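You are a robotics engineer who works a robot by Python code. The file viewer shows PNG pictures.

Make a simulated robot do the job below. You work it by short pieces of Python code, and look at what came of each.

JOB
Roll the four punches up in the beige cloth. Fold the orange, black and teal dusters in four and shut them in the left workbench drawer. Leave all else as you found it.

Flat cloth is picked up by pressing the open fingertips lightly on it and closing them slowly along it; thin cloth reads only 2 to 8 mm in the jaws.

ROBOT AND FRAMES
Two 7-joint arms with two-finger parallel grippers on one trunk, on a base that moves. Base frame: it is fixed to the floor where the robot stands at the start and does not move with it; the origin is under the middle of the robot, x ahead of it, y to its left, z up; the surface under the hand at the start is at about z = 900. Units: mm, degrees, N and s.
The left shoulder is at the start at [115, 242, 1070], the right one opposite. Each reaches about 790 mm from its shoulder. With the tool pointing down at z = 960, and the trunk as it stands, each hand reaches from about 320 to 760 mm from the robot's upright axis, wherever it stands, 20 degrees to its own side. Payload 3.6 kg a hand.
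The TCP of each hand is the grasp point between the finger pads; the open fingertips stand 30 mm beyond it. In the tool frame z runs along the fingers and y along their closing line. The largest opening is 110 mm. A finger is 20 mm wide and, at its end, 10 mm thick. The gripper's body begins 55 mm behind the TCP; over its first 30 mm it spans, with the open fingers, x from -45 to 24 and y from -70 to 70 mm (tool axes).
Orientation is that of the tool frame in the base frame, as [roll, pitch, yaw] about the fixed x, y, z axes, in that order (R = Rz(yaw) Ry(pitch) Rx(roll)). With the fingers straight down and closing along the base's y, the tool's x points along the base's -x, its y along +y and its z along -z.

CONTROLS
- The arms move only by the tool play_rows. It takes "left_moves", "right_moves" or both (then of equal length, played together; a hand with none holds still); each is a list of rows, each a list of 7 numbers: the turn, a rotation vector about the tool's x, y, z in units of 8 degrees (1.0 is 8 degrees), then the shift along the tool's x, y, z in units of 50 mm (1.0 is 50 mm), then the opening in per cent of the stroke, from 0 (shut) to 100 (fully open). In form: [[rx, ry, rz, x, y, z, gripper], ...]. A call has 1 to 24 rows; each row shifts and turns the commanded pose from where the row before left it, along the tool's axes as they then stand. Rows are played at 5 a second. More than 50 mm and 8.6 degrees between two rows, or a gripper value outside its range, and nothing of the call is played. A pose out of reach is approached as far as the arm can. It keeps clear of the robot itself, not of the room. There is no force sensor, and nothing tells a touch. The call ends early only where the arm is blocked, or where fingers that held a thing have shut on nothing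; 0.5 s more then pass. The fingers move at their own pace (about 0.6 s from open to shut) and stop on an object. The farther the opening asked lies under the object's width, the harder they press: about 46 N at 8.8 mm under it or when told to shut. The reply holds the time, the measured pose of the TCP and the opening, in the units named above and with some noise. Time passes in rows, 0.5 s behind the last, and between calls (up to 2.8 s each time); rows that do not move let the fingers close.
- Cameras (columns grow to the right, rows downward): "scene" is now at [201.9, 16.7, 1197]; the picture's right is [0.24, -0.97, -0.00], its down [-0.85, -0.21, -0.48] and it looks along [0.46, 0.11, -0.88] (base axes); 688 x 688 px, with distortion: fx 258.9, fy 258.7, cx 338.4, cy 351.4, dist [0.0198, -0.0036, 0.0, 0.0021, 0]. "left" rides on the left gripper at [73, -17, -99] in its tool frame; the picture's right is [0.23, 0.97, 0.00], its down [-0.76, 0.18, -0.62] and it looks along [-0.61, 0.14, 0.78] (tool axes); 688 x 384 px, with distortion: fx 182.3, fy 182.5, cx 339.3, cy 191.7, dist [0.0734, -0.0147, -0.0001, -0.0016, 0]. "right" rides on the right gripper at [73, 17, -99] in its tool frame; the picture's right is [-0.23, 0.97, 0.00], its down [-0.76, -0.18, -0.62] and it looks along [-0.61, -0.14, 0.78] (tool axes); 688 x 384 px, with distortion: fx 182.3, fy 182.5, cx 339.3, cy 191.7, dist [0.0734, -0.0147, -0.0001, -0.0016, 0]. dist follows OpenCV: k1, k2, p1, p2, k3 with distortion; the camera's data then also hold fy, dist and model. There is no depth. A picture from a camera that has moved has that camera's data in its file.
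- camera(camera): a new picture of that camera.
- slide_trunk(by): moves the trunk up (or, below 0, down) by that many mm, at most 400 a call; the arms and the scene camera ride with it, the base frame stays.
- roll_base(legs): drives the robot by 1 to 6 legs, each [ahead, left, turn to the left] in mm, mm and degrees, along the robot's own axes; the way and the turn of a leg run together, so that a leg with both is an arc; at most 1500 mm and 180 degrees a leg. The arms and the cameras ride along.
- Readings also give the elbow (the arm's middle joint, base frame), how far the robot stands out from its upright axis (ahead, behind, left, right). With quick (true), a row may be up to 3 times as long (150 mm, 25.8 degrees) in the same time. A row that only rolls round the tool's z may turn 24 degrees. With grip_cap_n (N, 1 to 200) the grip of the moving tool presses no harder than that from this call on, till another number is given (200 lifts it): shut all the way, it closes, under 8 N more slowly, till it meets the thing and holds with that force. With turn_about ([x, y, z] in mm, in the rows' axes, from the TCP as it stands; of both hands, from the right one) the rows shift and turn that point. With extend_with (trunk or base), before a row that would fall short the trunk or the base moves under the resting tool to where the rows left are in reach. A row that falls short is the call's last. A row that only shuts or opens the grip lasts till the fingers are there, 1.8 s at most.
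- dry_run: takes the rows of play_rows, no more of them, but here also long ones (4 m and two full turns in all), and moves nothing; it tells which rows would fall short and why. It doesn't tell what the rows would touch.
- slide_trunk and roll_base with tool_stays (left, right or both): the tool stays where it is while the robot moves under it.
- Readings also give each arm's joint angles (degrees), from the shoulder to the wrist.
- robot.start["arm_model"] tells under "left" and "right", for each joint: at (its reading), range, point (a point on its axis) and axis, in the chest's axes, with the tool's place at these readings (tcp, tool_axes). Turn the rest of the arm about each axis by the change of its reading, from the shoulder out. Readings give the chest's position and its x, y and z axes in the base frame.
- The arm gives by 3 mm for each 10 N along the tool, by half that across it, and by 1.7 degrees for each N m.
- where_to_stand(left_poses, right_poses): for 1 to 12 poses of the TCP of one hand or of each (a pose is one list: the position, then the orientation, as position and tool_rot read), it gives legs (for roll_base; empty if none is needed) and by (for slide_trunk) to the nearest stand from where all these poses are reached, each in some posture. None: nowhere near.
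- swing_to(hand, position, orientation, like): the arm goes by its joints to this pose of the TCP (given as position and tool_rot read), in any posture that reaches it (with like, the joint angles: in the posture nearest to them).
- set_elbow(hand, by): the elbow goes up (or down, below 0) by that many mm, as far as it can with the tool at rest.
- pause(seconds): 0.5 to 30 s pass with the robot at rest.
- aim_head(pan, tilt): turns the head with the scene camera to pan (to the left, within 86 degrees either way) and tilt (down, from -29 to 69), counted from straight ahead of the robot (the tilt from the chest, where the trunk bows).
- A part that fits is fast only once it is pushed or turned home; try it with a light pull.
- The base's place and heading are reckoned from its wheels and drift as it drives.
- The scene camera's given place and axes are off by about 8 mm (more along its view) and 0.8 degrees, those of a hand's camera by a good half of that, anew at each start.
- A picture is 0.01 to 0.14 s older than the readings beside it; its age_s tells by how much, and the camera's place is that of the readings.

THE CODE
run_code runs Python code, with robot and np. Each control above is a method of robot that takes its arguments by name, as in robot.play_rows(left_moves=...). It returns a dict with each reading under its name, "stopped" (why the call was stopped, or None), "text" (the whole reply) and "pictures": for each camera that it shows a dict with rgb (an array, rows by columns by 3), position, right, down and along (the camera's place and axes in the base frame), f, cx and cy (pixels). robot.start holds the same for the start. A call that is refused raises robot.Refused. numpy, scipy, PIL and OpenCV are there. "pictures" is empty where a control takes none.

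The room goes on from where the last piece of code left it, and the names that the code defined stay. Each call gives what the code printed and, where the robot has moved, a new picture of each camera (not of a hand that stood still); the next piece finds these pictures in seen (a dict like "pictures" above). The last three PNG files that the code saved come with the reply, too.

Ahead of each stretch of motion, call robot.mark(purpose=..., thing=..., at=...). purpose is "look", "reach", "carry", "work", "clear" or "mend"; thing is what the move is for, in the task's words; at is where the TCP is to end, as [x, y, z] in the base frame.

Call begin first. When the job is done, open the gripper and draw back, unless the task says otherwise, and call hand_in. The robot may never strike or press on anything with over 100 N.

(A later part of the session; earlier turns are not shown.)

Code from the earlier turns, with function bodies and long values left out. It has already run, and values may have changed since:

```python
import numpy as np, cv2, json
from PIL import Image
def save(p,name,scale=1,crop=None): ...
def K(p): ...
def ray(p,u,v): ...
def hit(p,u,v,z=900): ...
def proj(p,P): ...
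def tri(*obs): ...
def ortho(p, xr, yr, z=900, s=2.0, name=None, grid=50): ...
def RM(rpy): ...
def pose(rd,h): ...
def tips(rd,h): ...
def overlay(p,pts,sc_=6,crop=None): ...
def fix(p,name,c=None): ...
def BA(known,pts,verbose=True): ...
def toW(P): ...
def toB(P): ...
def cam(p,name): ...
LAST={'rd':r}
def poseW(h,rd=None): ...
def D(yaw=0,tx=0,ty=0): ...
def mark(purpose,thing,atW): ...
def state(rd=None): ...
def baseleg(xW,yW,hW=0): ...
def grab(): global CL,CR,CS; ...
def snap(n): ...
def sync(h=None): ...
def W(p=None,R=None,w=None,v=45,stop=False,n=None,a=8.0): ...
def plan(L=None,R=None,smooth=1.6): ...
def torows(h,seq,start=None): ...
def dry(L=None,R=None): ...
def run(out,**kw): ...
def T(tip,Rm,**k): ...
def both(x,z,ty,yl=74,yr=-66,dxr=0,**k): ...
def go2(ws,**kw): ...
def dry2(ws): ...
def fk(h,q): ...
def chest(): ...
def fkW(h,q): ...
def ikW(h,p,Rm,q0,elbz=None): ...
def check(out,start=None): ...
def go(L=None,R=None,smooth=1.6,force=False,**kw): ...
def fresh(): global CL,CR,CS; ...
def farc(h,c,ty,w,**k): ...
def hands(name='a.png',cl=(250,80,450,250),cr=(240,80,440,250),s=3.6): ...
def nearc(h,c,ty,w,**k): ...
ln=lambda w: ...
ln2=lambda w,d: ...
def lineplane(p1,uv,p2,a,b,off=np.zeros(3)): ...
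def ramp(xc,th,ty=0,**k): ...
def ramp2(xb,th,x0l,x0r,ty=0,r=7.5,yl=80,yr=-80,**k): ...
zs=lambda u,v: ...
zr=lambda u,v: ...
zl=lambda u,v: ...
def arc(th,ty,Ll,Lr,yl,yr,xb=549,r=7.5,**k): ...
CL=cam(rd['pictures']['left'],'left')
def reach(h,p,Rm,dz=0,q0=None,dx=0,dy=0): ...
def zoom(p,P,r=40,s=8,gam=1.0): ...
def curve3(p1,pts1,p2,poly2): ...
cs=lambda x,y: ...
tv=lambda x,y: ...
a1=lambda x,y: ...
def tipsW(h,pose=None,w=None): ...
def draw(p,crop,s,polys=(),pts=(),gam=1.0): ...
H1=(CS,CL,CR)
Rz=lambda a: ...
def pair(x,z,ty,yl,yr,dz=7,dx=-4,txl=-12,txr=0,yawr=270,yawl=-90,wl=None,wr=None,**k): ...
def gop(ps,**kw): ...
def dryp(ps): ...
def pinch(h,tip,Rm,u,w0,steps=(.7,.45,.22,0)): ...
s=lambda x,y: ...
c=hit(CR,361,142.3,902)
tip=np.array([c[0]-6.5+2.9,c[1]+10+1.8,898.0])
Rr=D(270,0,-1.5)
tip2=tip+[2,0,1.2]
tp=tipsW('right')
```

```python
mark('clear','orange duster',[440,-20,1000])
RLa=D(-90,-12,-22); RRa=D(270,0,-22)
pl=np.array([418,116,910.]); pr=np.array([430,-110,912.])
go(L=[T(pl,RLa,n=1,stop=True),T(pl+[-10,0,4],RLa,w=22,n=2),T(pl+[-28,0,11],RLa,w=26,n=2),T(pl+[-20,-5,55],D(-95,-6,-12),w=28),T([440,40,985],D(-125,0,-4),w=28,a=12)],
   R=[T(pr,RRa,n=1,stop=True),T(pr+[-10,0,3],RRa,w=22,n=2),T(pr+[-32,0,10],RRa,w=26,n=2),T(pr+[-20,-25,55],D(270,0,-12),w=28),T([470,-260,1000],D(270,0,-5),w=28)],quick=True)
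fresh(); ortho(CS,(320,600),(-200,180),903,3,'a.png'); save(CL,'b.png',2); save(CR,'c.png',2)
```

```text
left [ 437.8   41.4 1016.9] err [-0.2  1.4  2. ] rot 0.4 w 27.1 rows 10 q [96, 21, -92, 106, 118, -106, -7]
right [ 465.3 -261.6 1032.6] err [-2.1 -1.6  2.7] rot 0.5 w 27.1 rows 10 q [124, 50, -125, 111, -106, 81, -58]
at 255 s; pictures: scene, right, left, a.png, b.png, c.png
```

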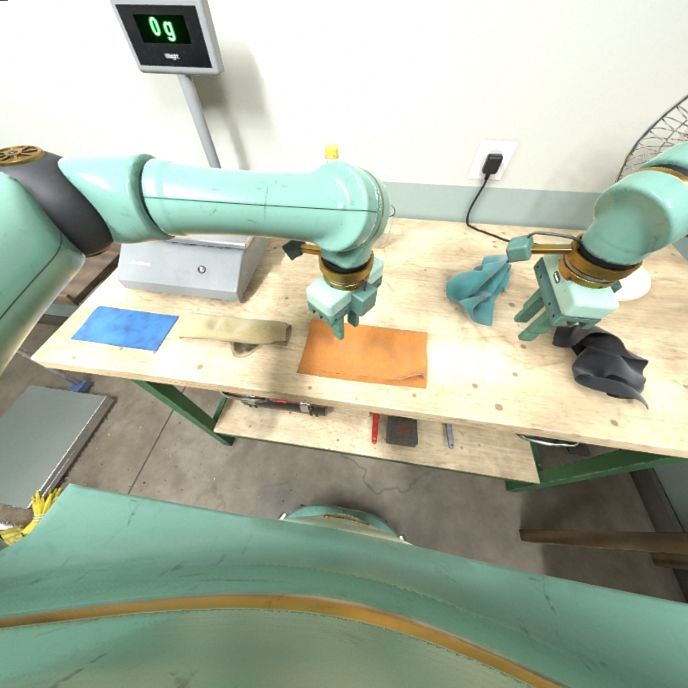

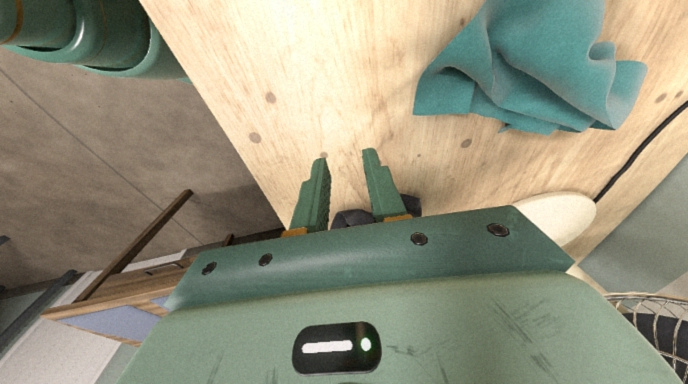

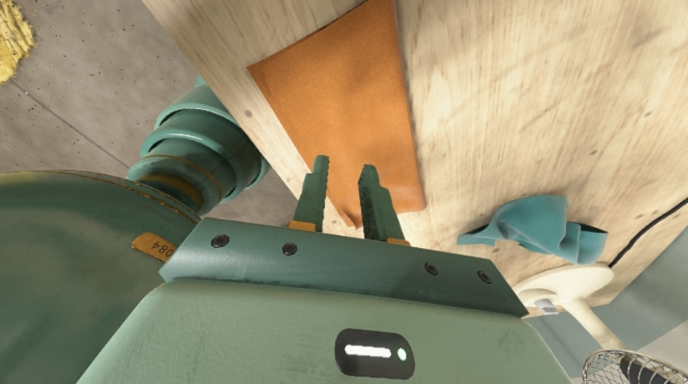

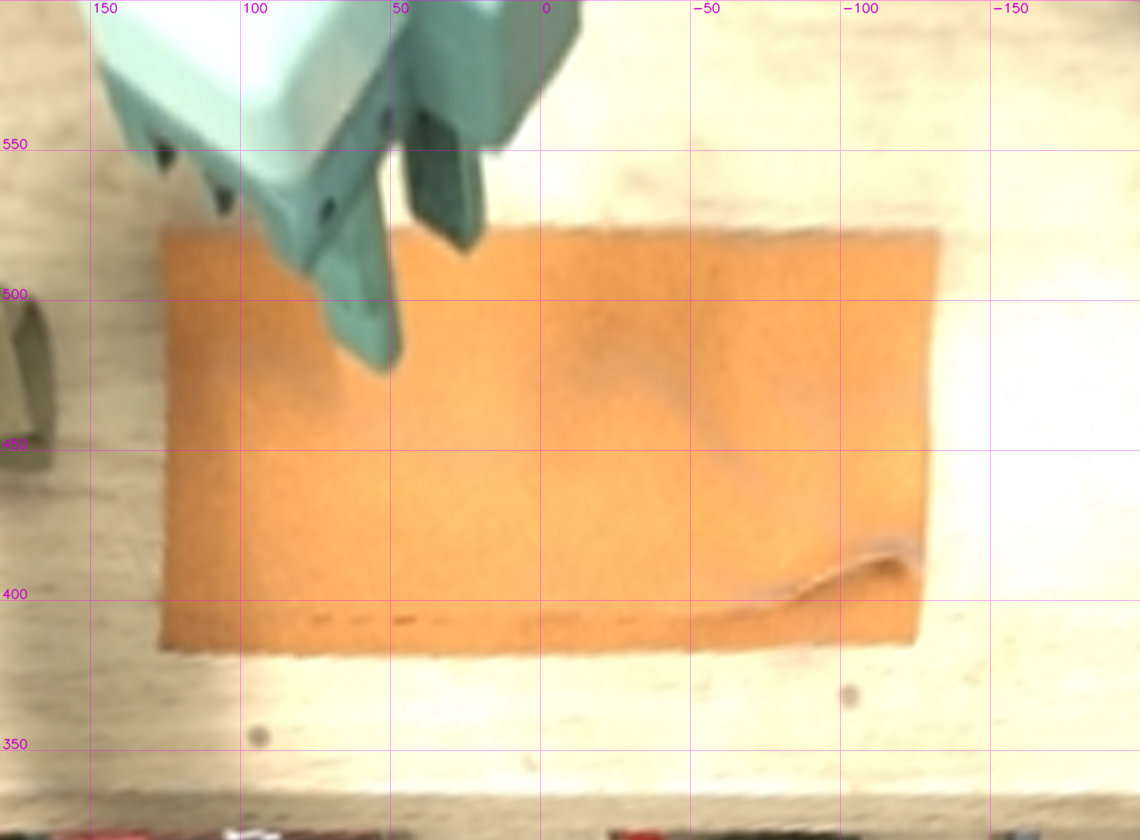

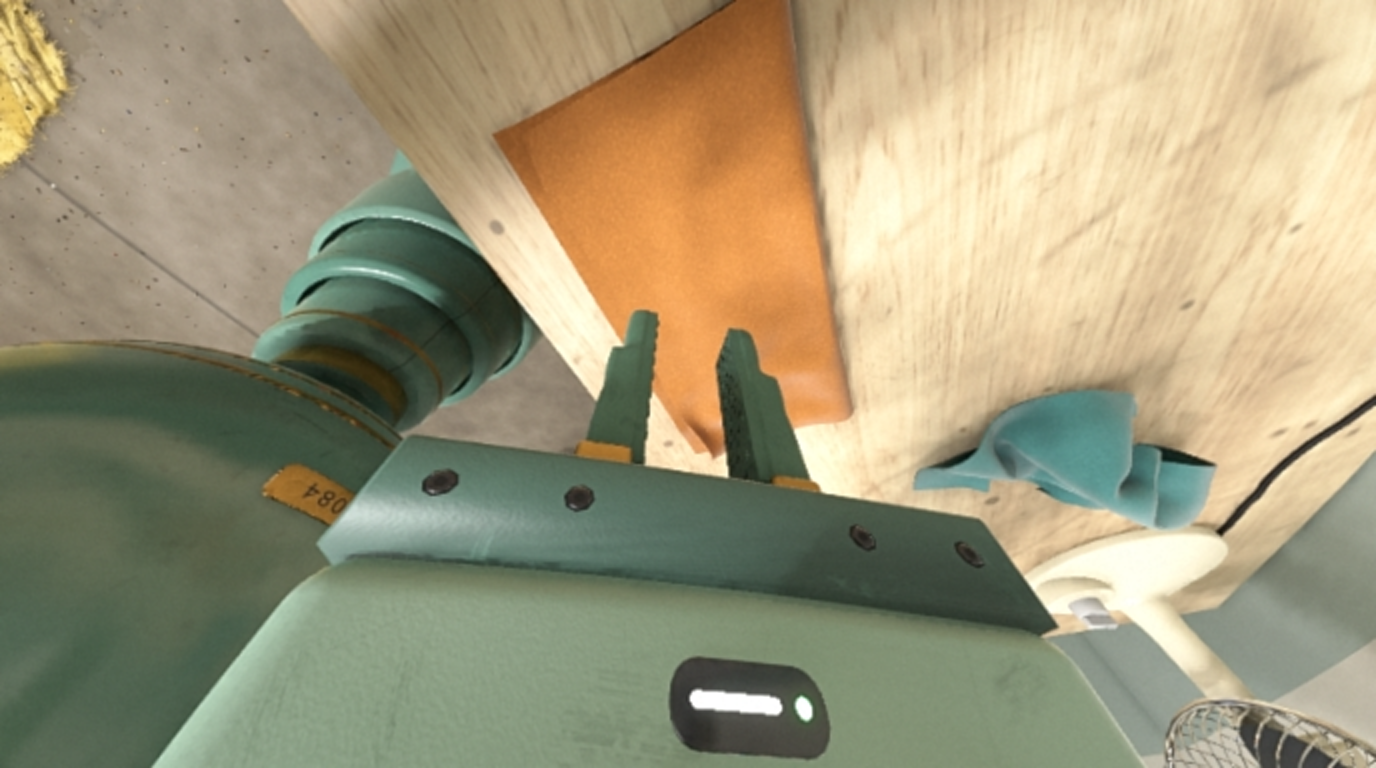

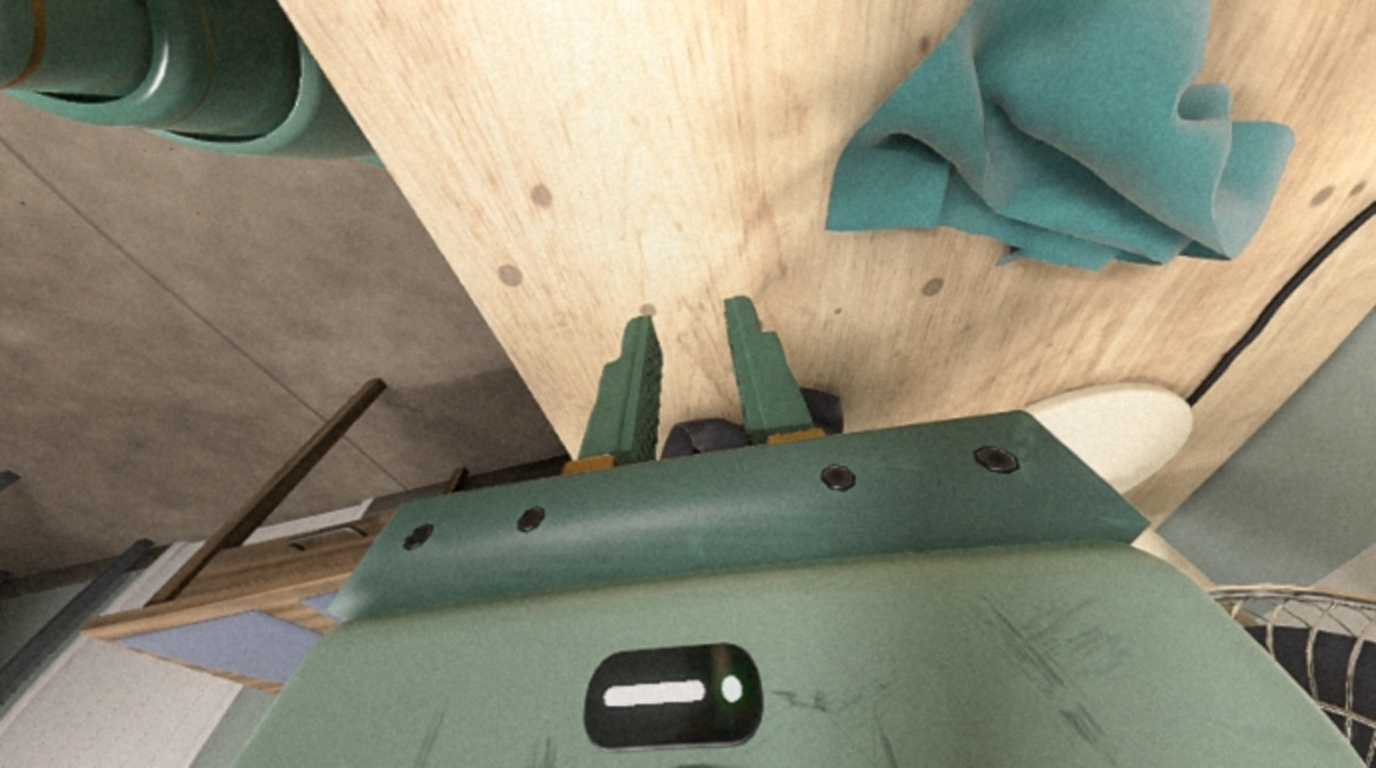

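```python
RL2=D(-180,0.5,0)
mark('reach','right end of the orange duster',[452,-119,928])
go(L=[T([450,-70,960],D(-165,0,0),w=25,a=14),T([452,-118,928],RL2,w=25,a=14,v=35)],quick=True)
fresh(); ortho(CL,(360,560),(-200,-40),901,4,'a.png',grid=20); save(CL,'b.png',2)
```

```text
left [ 451.9 -117.   960.6] err [-0.1  1.2  2.6] rot 0.5 w 24.1 rows 5 q [80, -10, -81, 67, 109, -116, -65]
at 257 s; pictures: scene, left, a.png, b.png
```

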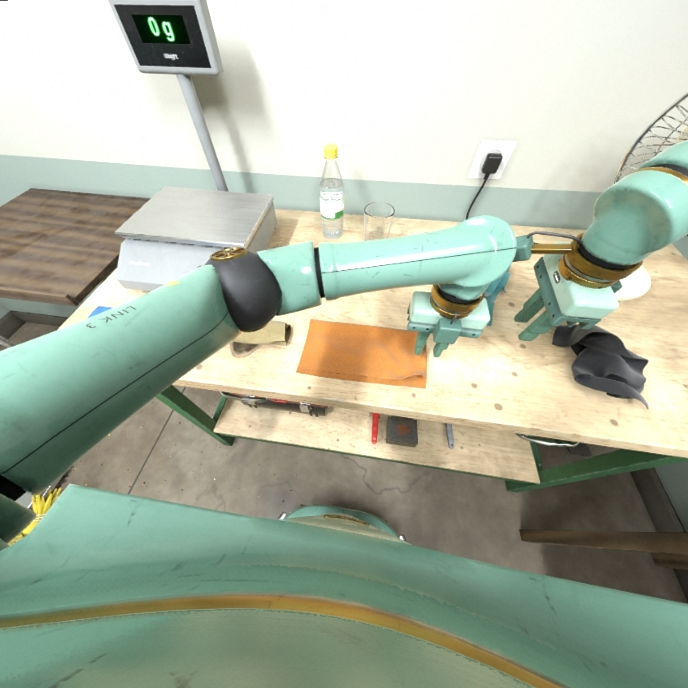

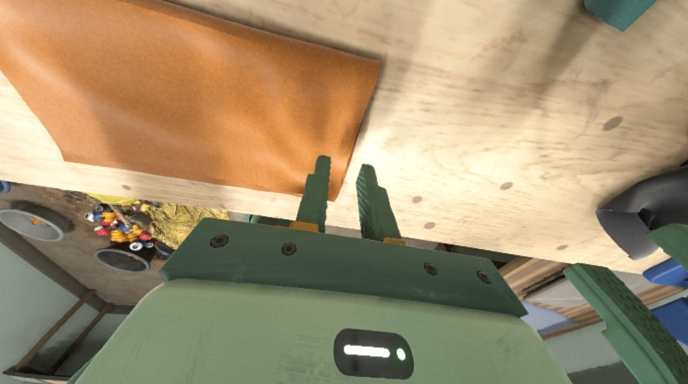

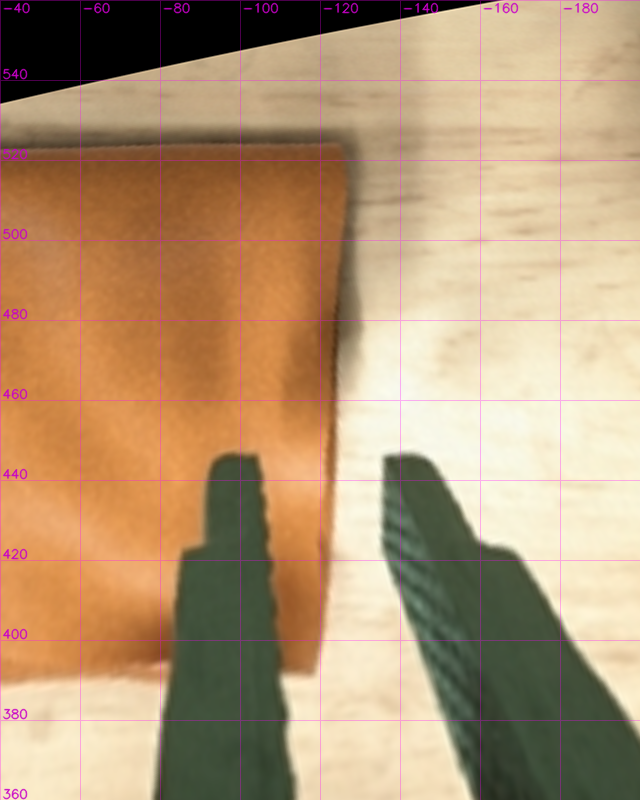

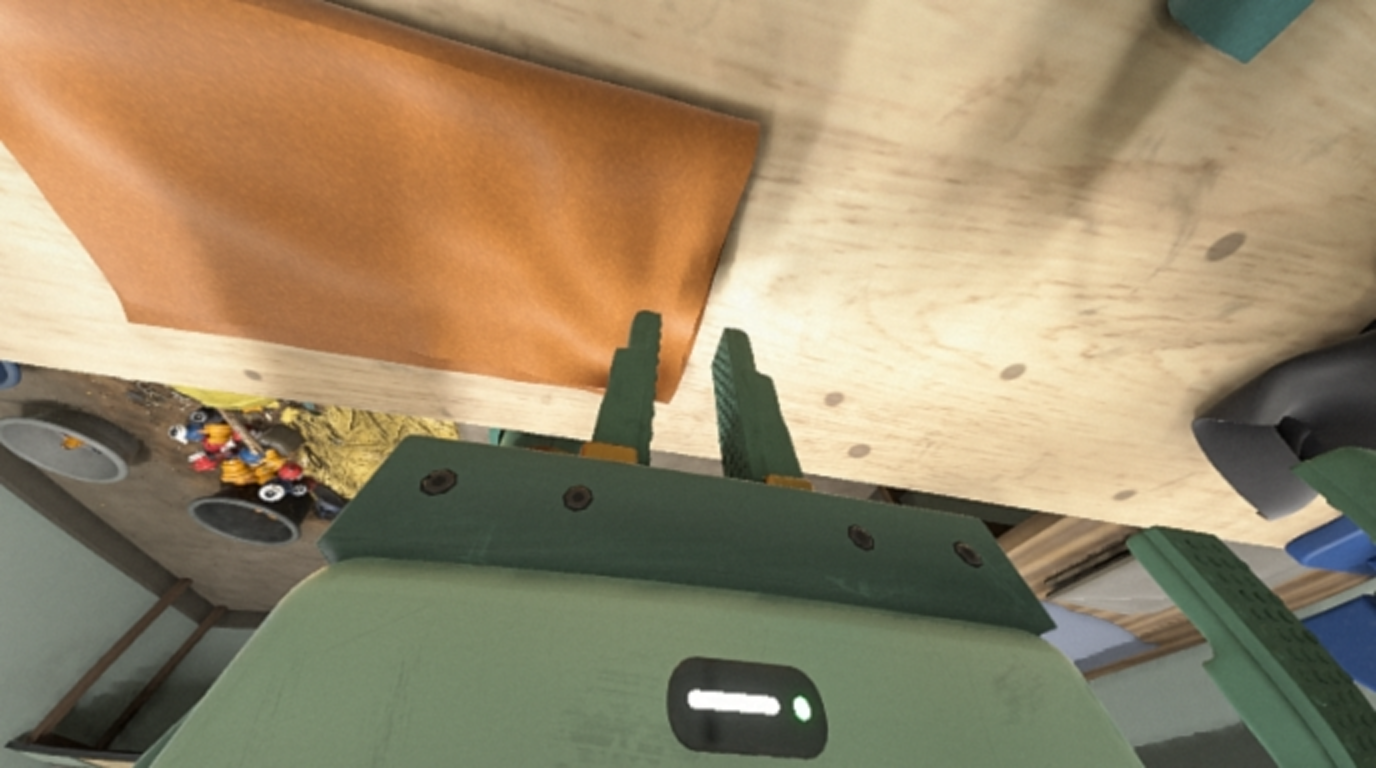

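```python
tipL=np.array([454,-116.7,895.5])
go(L=[T(tipL+[0,0,12],RL2,w=24,v=25,n=2),T(tipL,RL2,v=13)],R=[T([478,-305,1000],D(270,0,-5),w=28),None])
fresh()
tp=tipsW('left')
Image.fromarray(np.hstack([draw(CL,(285,100,405,220),6,tp),draw(CS,(370,300,490,420),6,tp)])).save('a.png')
```

```text
left [ 454.3 -116.6  929.2] err [0.3 0.4 3.7] rot 0.4 w 24.1 rows 3 q [76, -11, -82, 65, 104, -113, -69]
right [ 472.9 -307.3 1033.2] err [-2.5 -2.3  3.3] rot 0.4 w 27.1 rows 3 q [124, 55, -126, 108, -107, 84, -67]
at 258 s; pictures: scene, right, left, a.png
```

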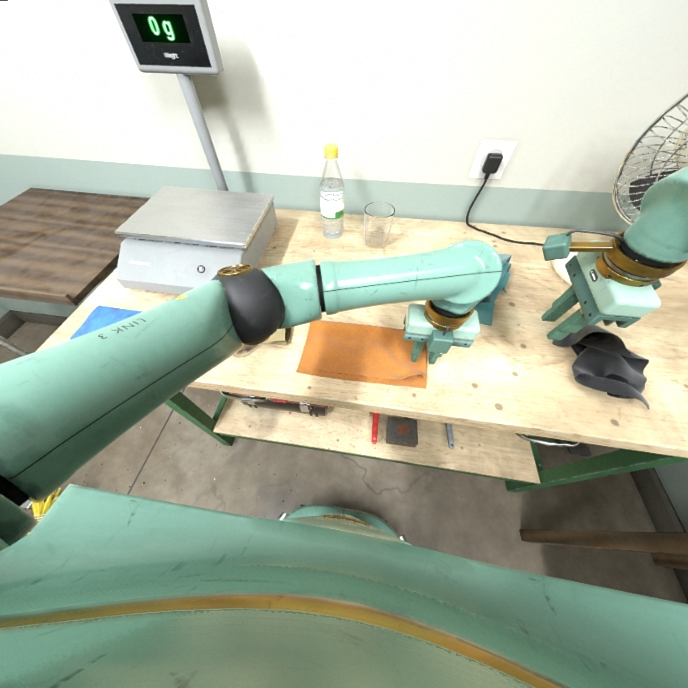

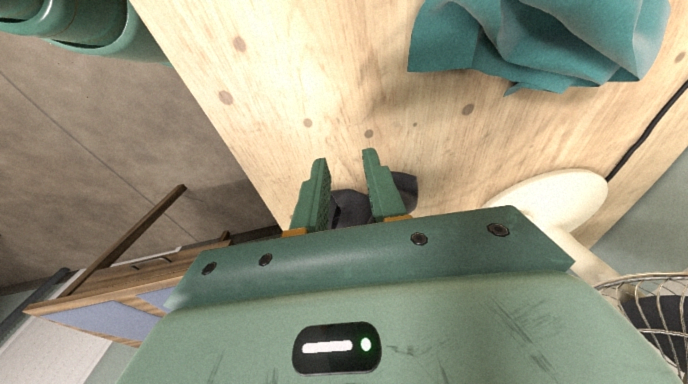

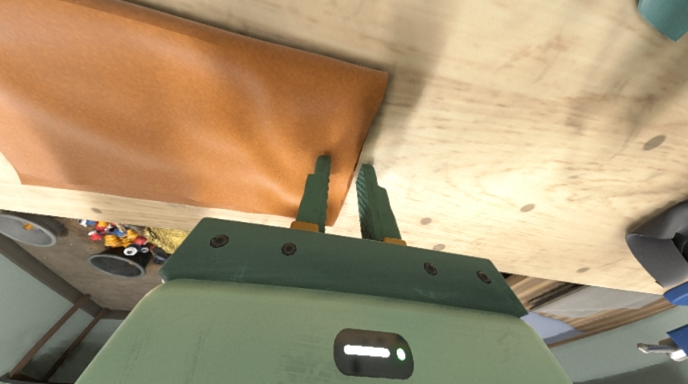

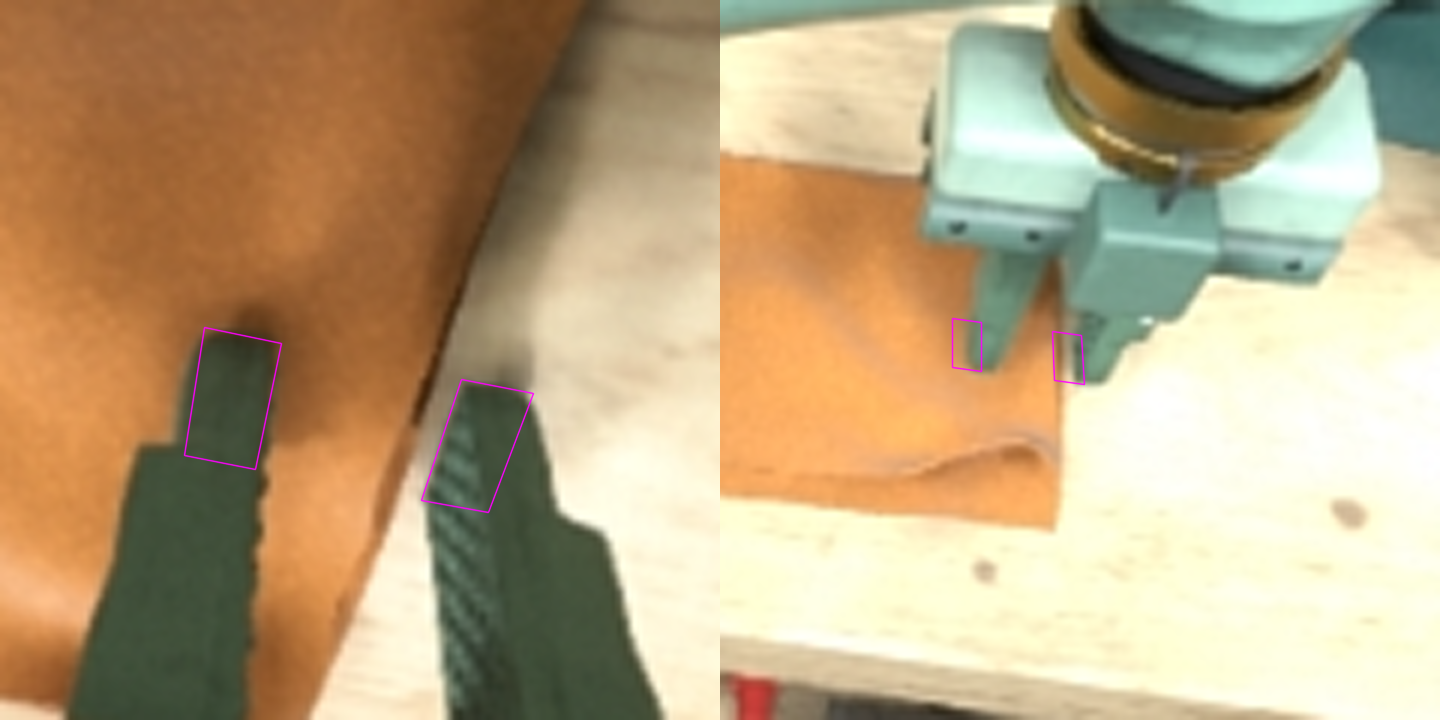

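```python
tipL[2]=893.3
go(L=[T(tipL,RL2,n=1)]+pinch('left',tipL,RL2,np.array([0,1.,0]),24),smooth=0)
fresh()
tp=tipsW('left')
Image.fromarray(np.hstack([draw(CL,(285,100,405,220),6),draw(CS,(370,300,490,420),6)])).save('a.png')
```

```text
left [ 454.5 -105.6  929.2] err [ 0.5 -0.6  5.9] rot 0.5 w 1.9 rows 7 q [76, -8, -82, 68, 104, -113, -68]
at 260 s; pictures: scene, left, a.png
```

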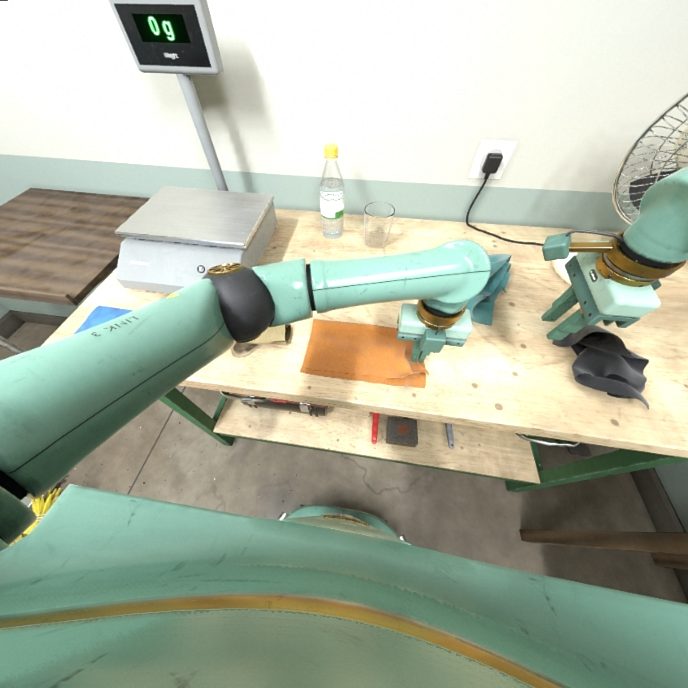

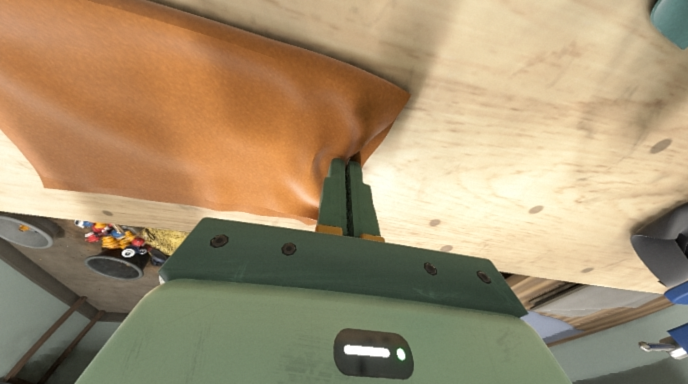

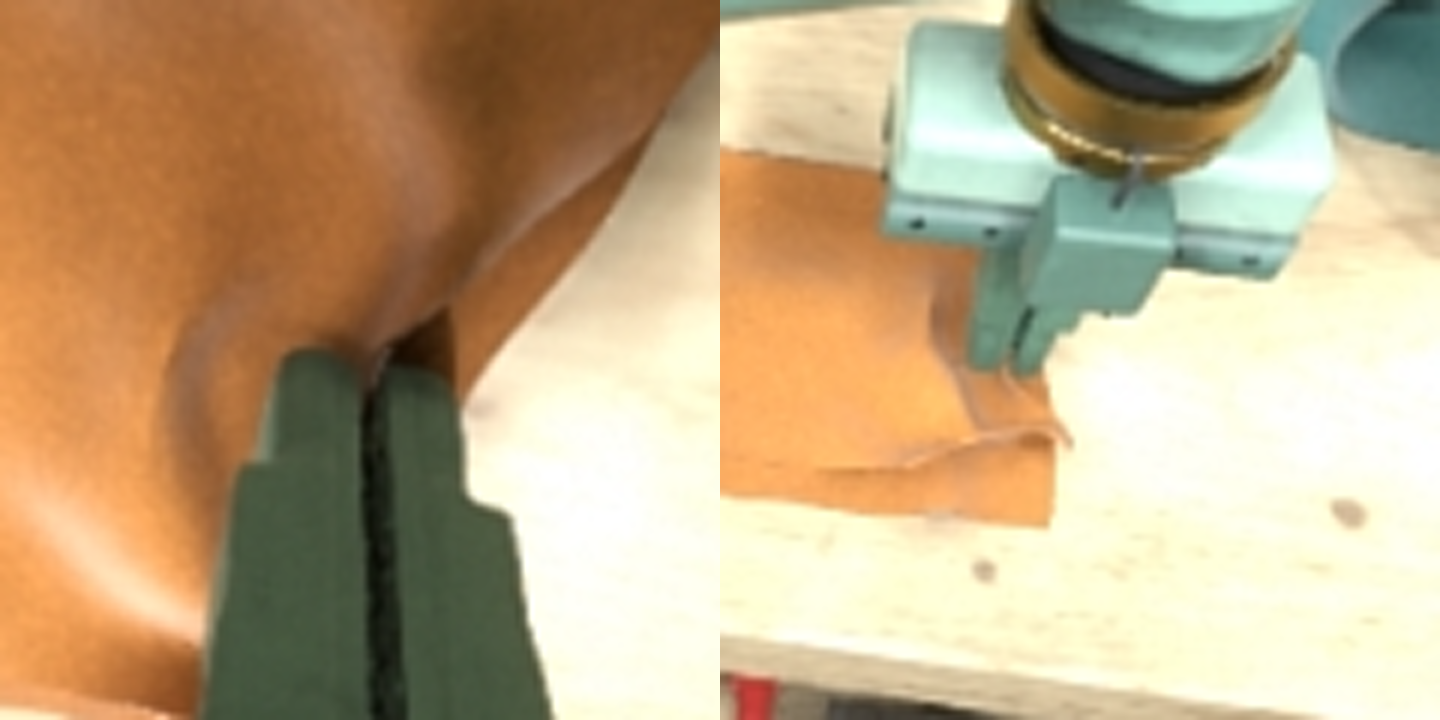

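```python
mark('work','orange duster: second fold',[454,95,945])
go(L=[T([454,-95,932],D(-180,-3),v=25)])
fresh()
Image.fromarray(np.hstack([draw(CL,(255,60,435,240),4),draw(CS,(370,300,490,420),6)])).save('a.png'); save(CR,'b.png',2)
```

```text
left [454.3 -93.  964.5] err [0.3 0.5 2.5] rot 0.7 w 1.9 rows 2 q [79, -3, -80, 77, 108, -114, -65]
at 261 s; pictures: scene, left, a.png, b.png
```

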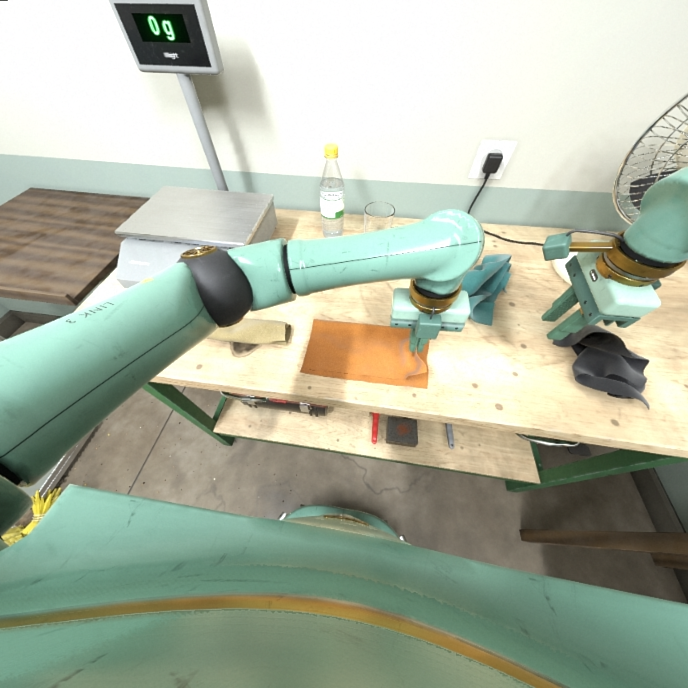

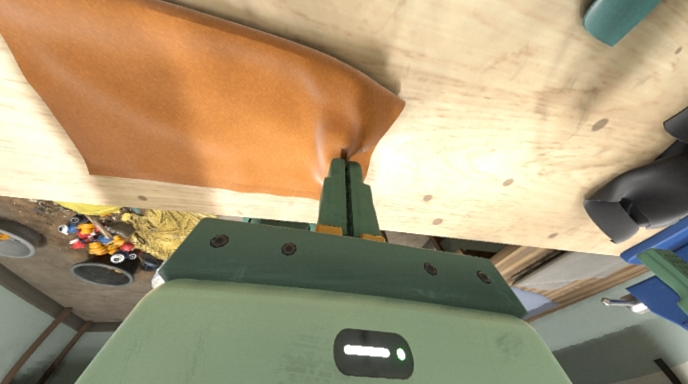

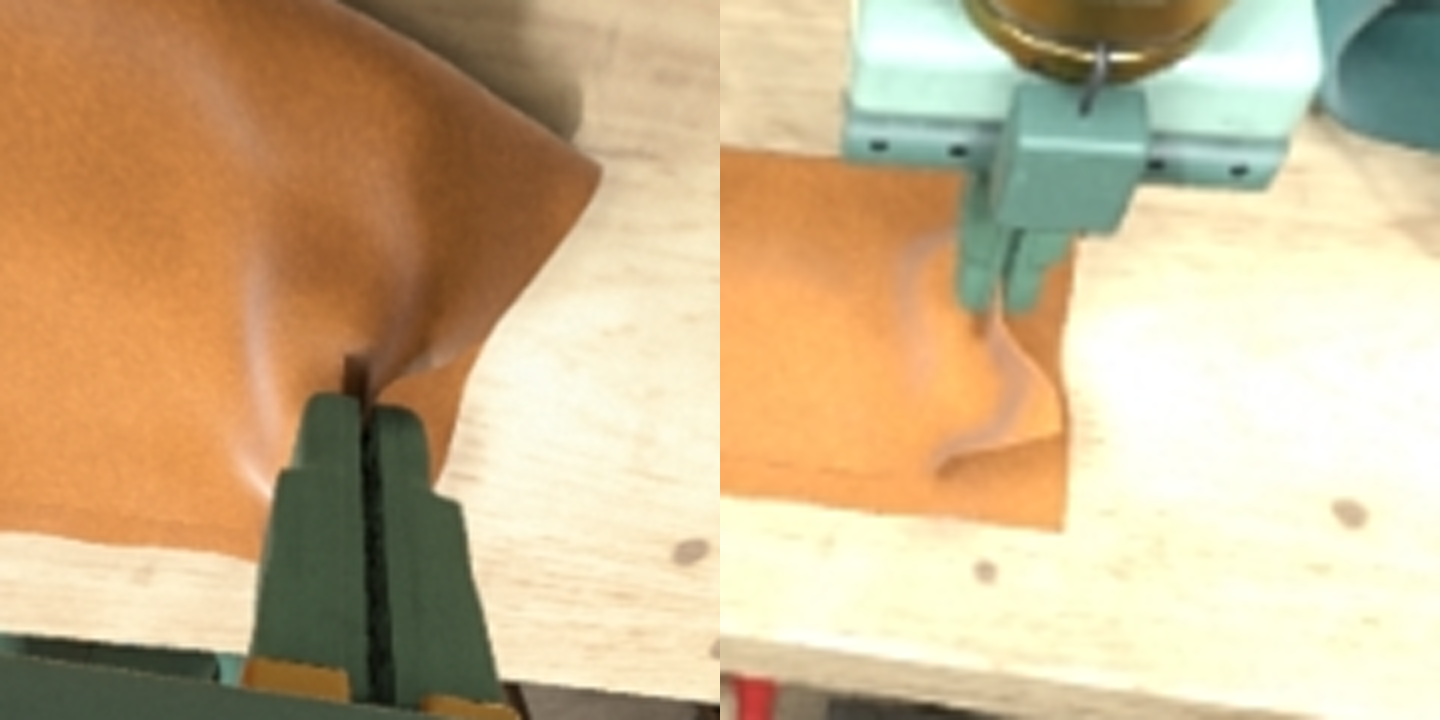

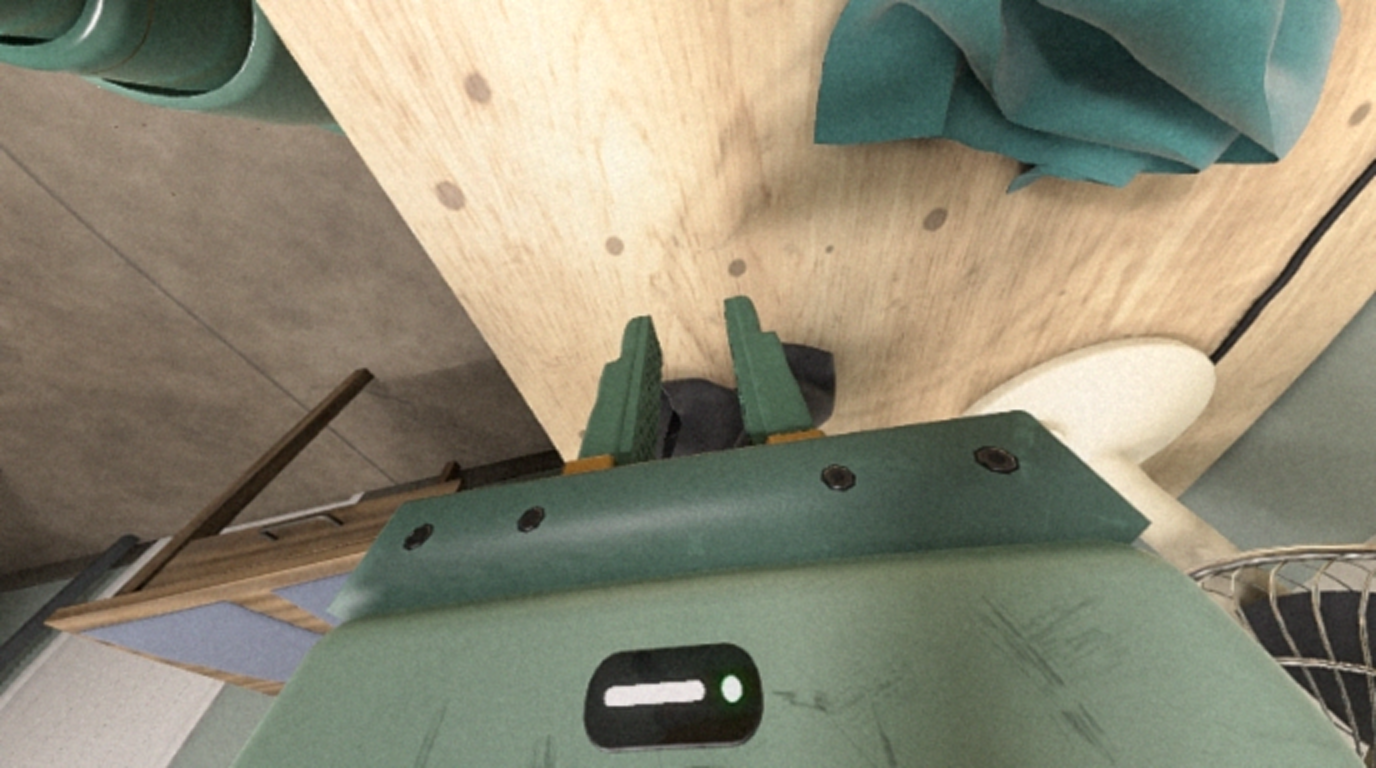

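```python
mark('mend','right end of the orange duster',[454,-108,930])
go(L=[T([454,-104,902],RL2,v=25,stop=True),T([454,-115,903],RL2,w=22,n=2),T([454,-116,918],RL2,w=22,n=1)])
fresh(); ortho(CL,(360,560),(-200,-40),900,4,'a.png',grid=20); ortho(CS,(320,600),(-200,180),903,3,'b.png')
```

```text
left [ 454.7 -115.8  951.2] err [0.7 0.4 3.2] rot 0.4 w 22.2 rows 5 q [79, -10, -81, 67, 107, -115, -66]
at 262 s; pictures: scene, left, a.png, b.png
```

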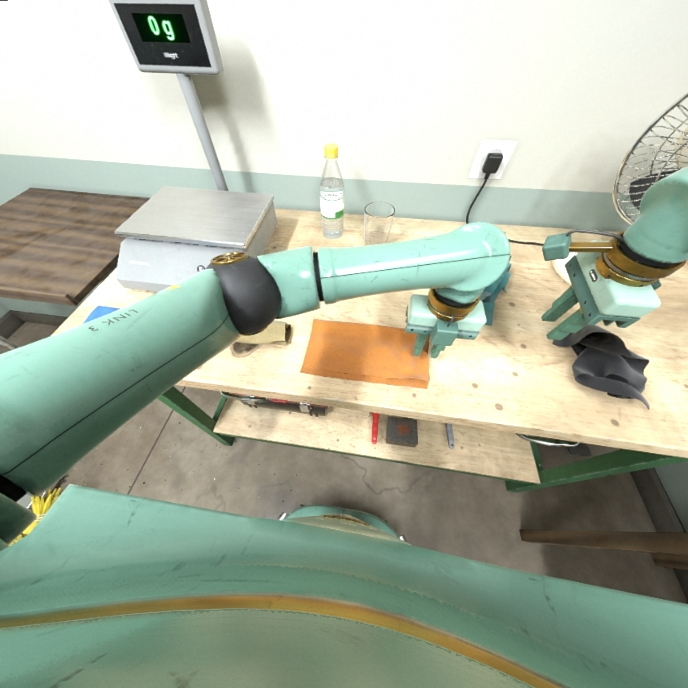

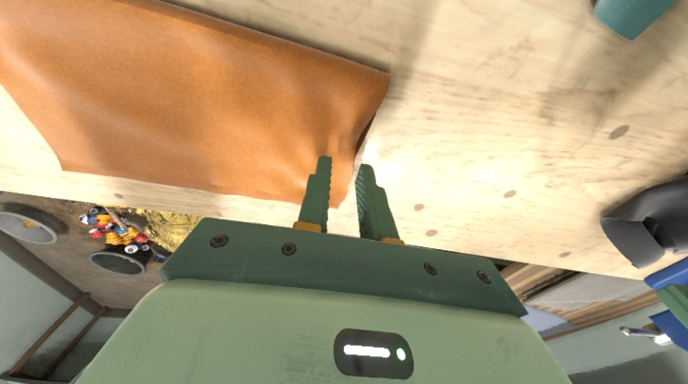

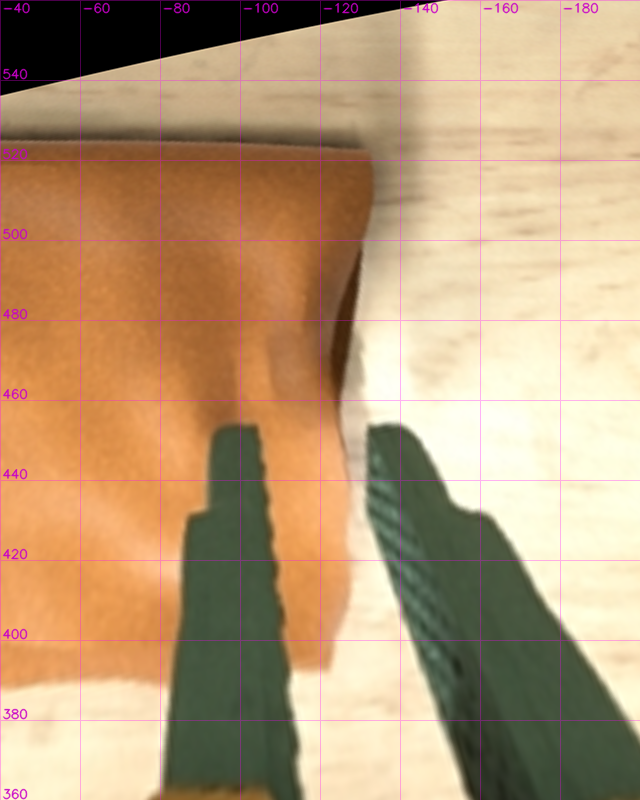

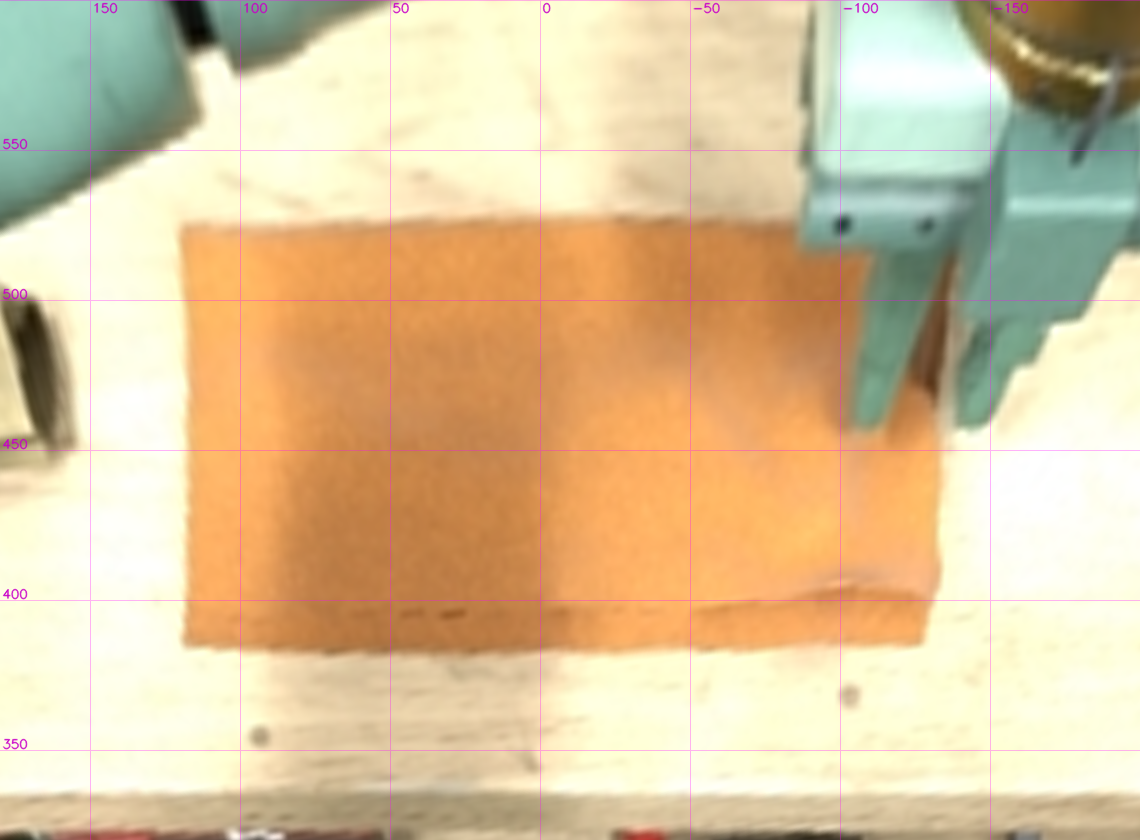

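```python
state()
a=ortho(CS,(400,560),(100,260),903,4,None); b=ortho(H1[0],(400,560),(100,260),903,4,None)
Image.fromarray(np.hstack([a,b])).save('a.png')
print(fkW('left',LAST['rd']['left_joint angles'])[2])
```

```text
left [ 454.7 -115.8  951.2] yaw,tx,ty [180.    0.5  -0.4] w 22.2 q [79, -10, -81, 67, 107, -115, -66] elb [ 354.  155. 1134.]
right [ 473.4 -307.3 1032.8] yaw,tx,ty [-90.   -0.3  -4.7] w 27.1 q [124, 55, -126, 108, -107, 84, -67] elb [ 244. -487. 1299.]
t 262.0 stopped None base [-38.2, -136.2, -6.3] chest [  45.   -2. 1224.]
[[  65.5  171.6 1222. ]
 [  66.   239.6 1222. ]
 [ 153.6  222.5 1194. ]
 [ 354.4  154.3 1134.1]
 [ 404.2   71.6 1129.5]
 [ 453.6 -117.6 1141.5]
 [ 453.9 -117.  1086.6]]
at 262 s; pictures: a.png
```

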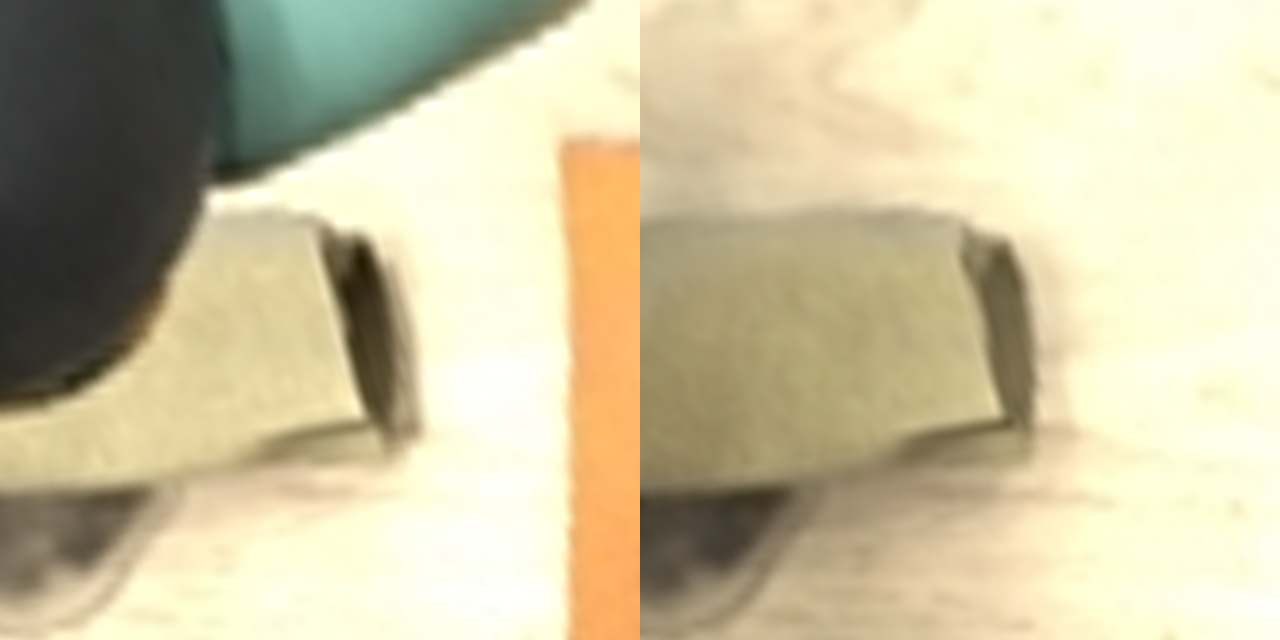

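```python
RL2=D(-180,0,0)
tipL=np.array([453.5,-106.5,893.3])
mark('reach','right end of the orange duster',tipL+[0,0,35])
go(L=[T(tipL+[0,0,17],RL2,w=25,n=1),T(tipL,RL2,v=15,stop=True)]+[W(w=w,n=1) for w in(20,15,10,5,0)]+[W(n=2)])
mark('work','orange duster: second fold',[454,95,945])
go(L=[T([454,-97,930],D(-180,-3),v=25)])
fresh()
Image.fromarray(np.hstack([draw(CL,(255,60,435,240),4),draw(CS,(370,300,490,420),6)])).save('a.png')
```

```text
left [ 454.2 -105.9  929.4] err [0.7 0.6 6.1] rot 0.6 w 2.1 rows 10 q [76, -8, -82, 69, 103, -112, -68]
left [454.6 -94.3 962.8] err [0.6 1.1 2.8] rot 0.4 w 1.9 rows 2 q [79, -4, -80, 76, 108, -114, -66]
at 266 s; pictures: scene, left, a.png
```

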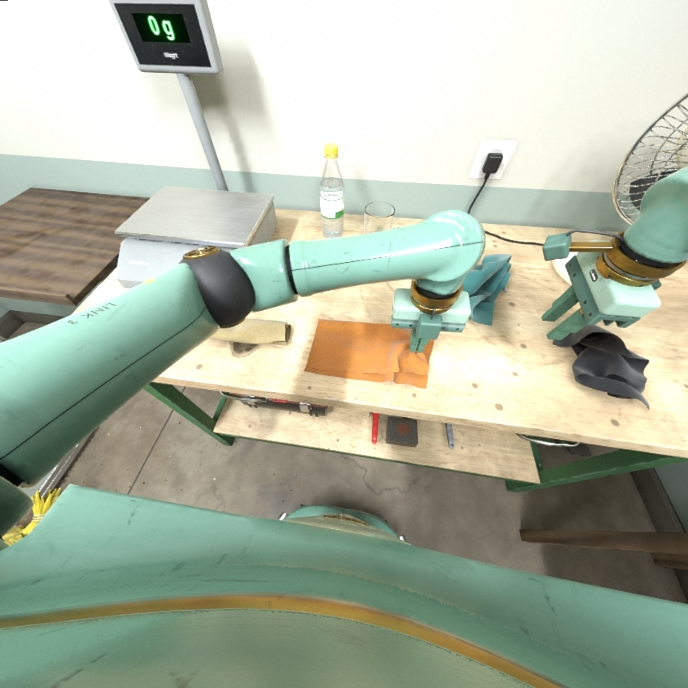

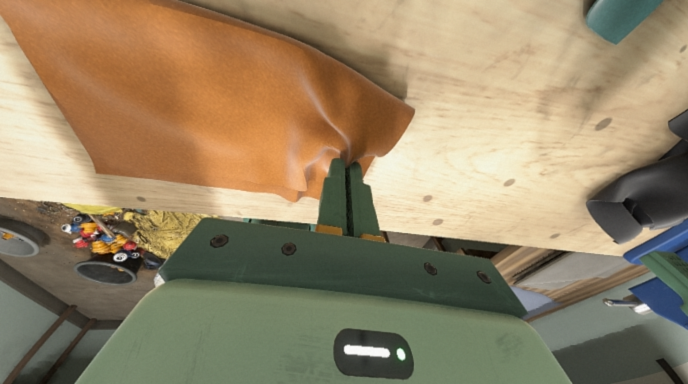

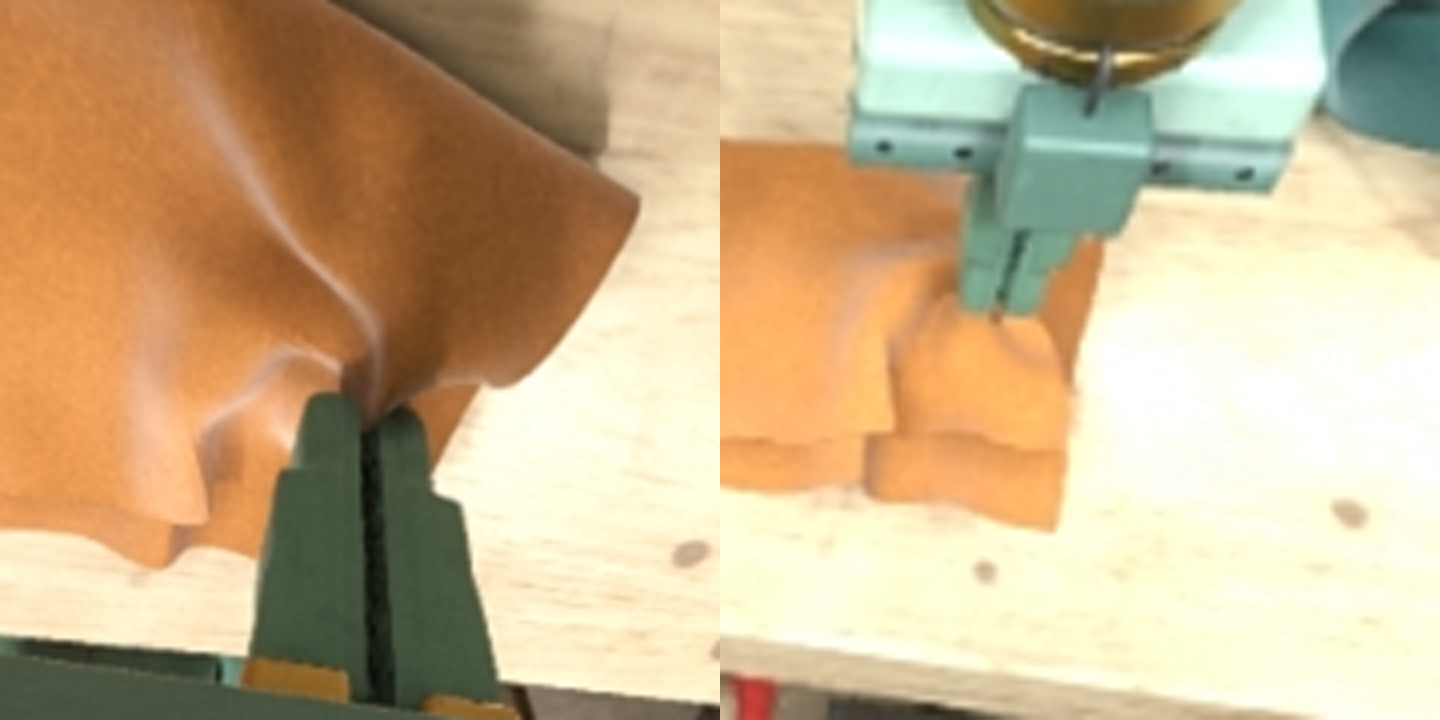

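```python
mark('mend','right end of the orange duster',[454,-120,930])
go(L=[T([452,-113,902],RL2,v=25,stop=True),T([452,-120,903],RL2,w=30,n=2),T([453,-122,920],D(-180,6),w=34,n=1)])
fresh(); ortho(CL,(360,560),(-200,-40),900,4,'a.png',grid=20); ortho(CS,(320,600),(-200,180),903,3,'b.png')
```

```text
left [ 453.1 -124.5  953.2] err [0.1 0.6 3.4] rot 0.8 w 33.6 rows 5 q [81, -16, -84, 60, 110, -119, -65]
at 268 s; pictures: scene, left, a.png, b.png
```

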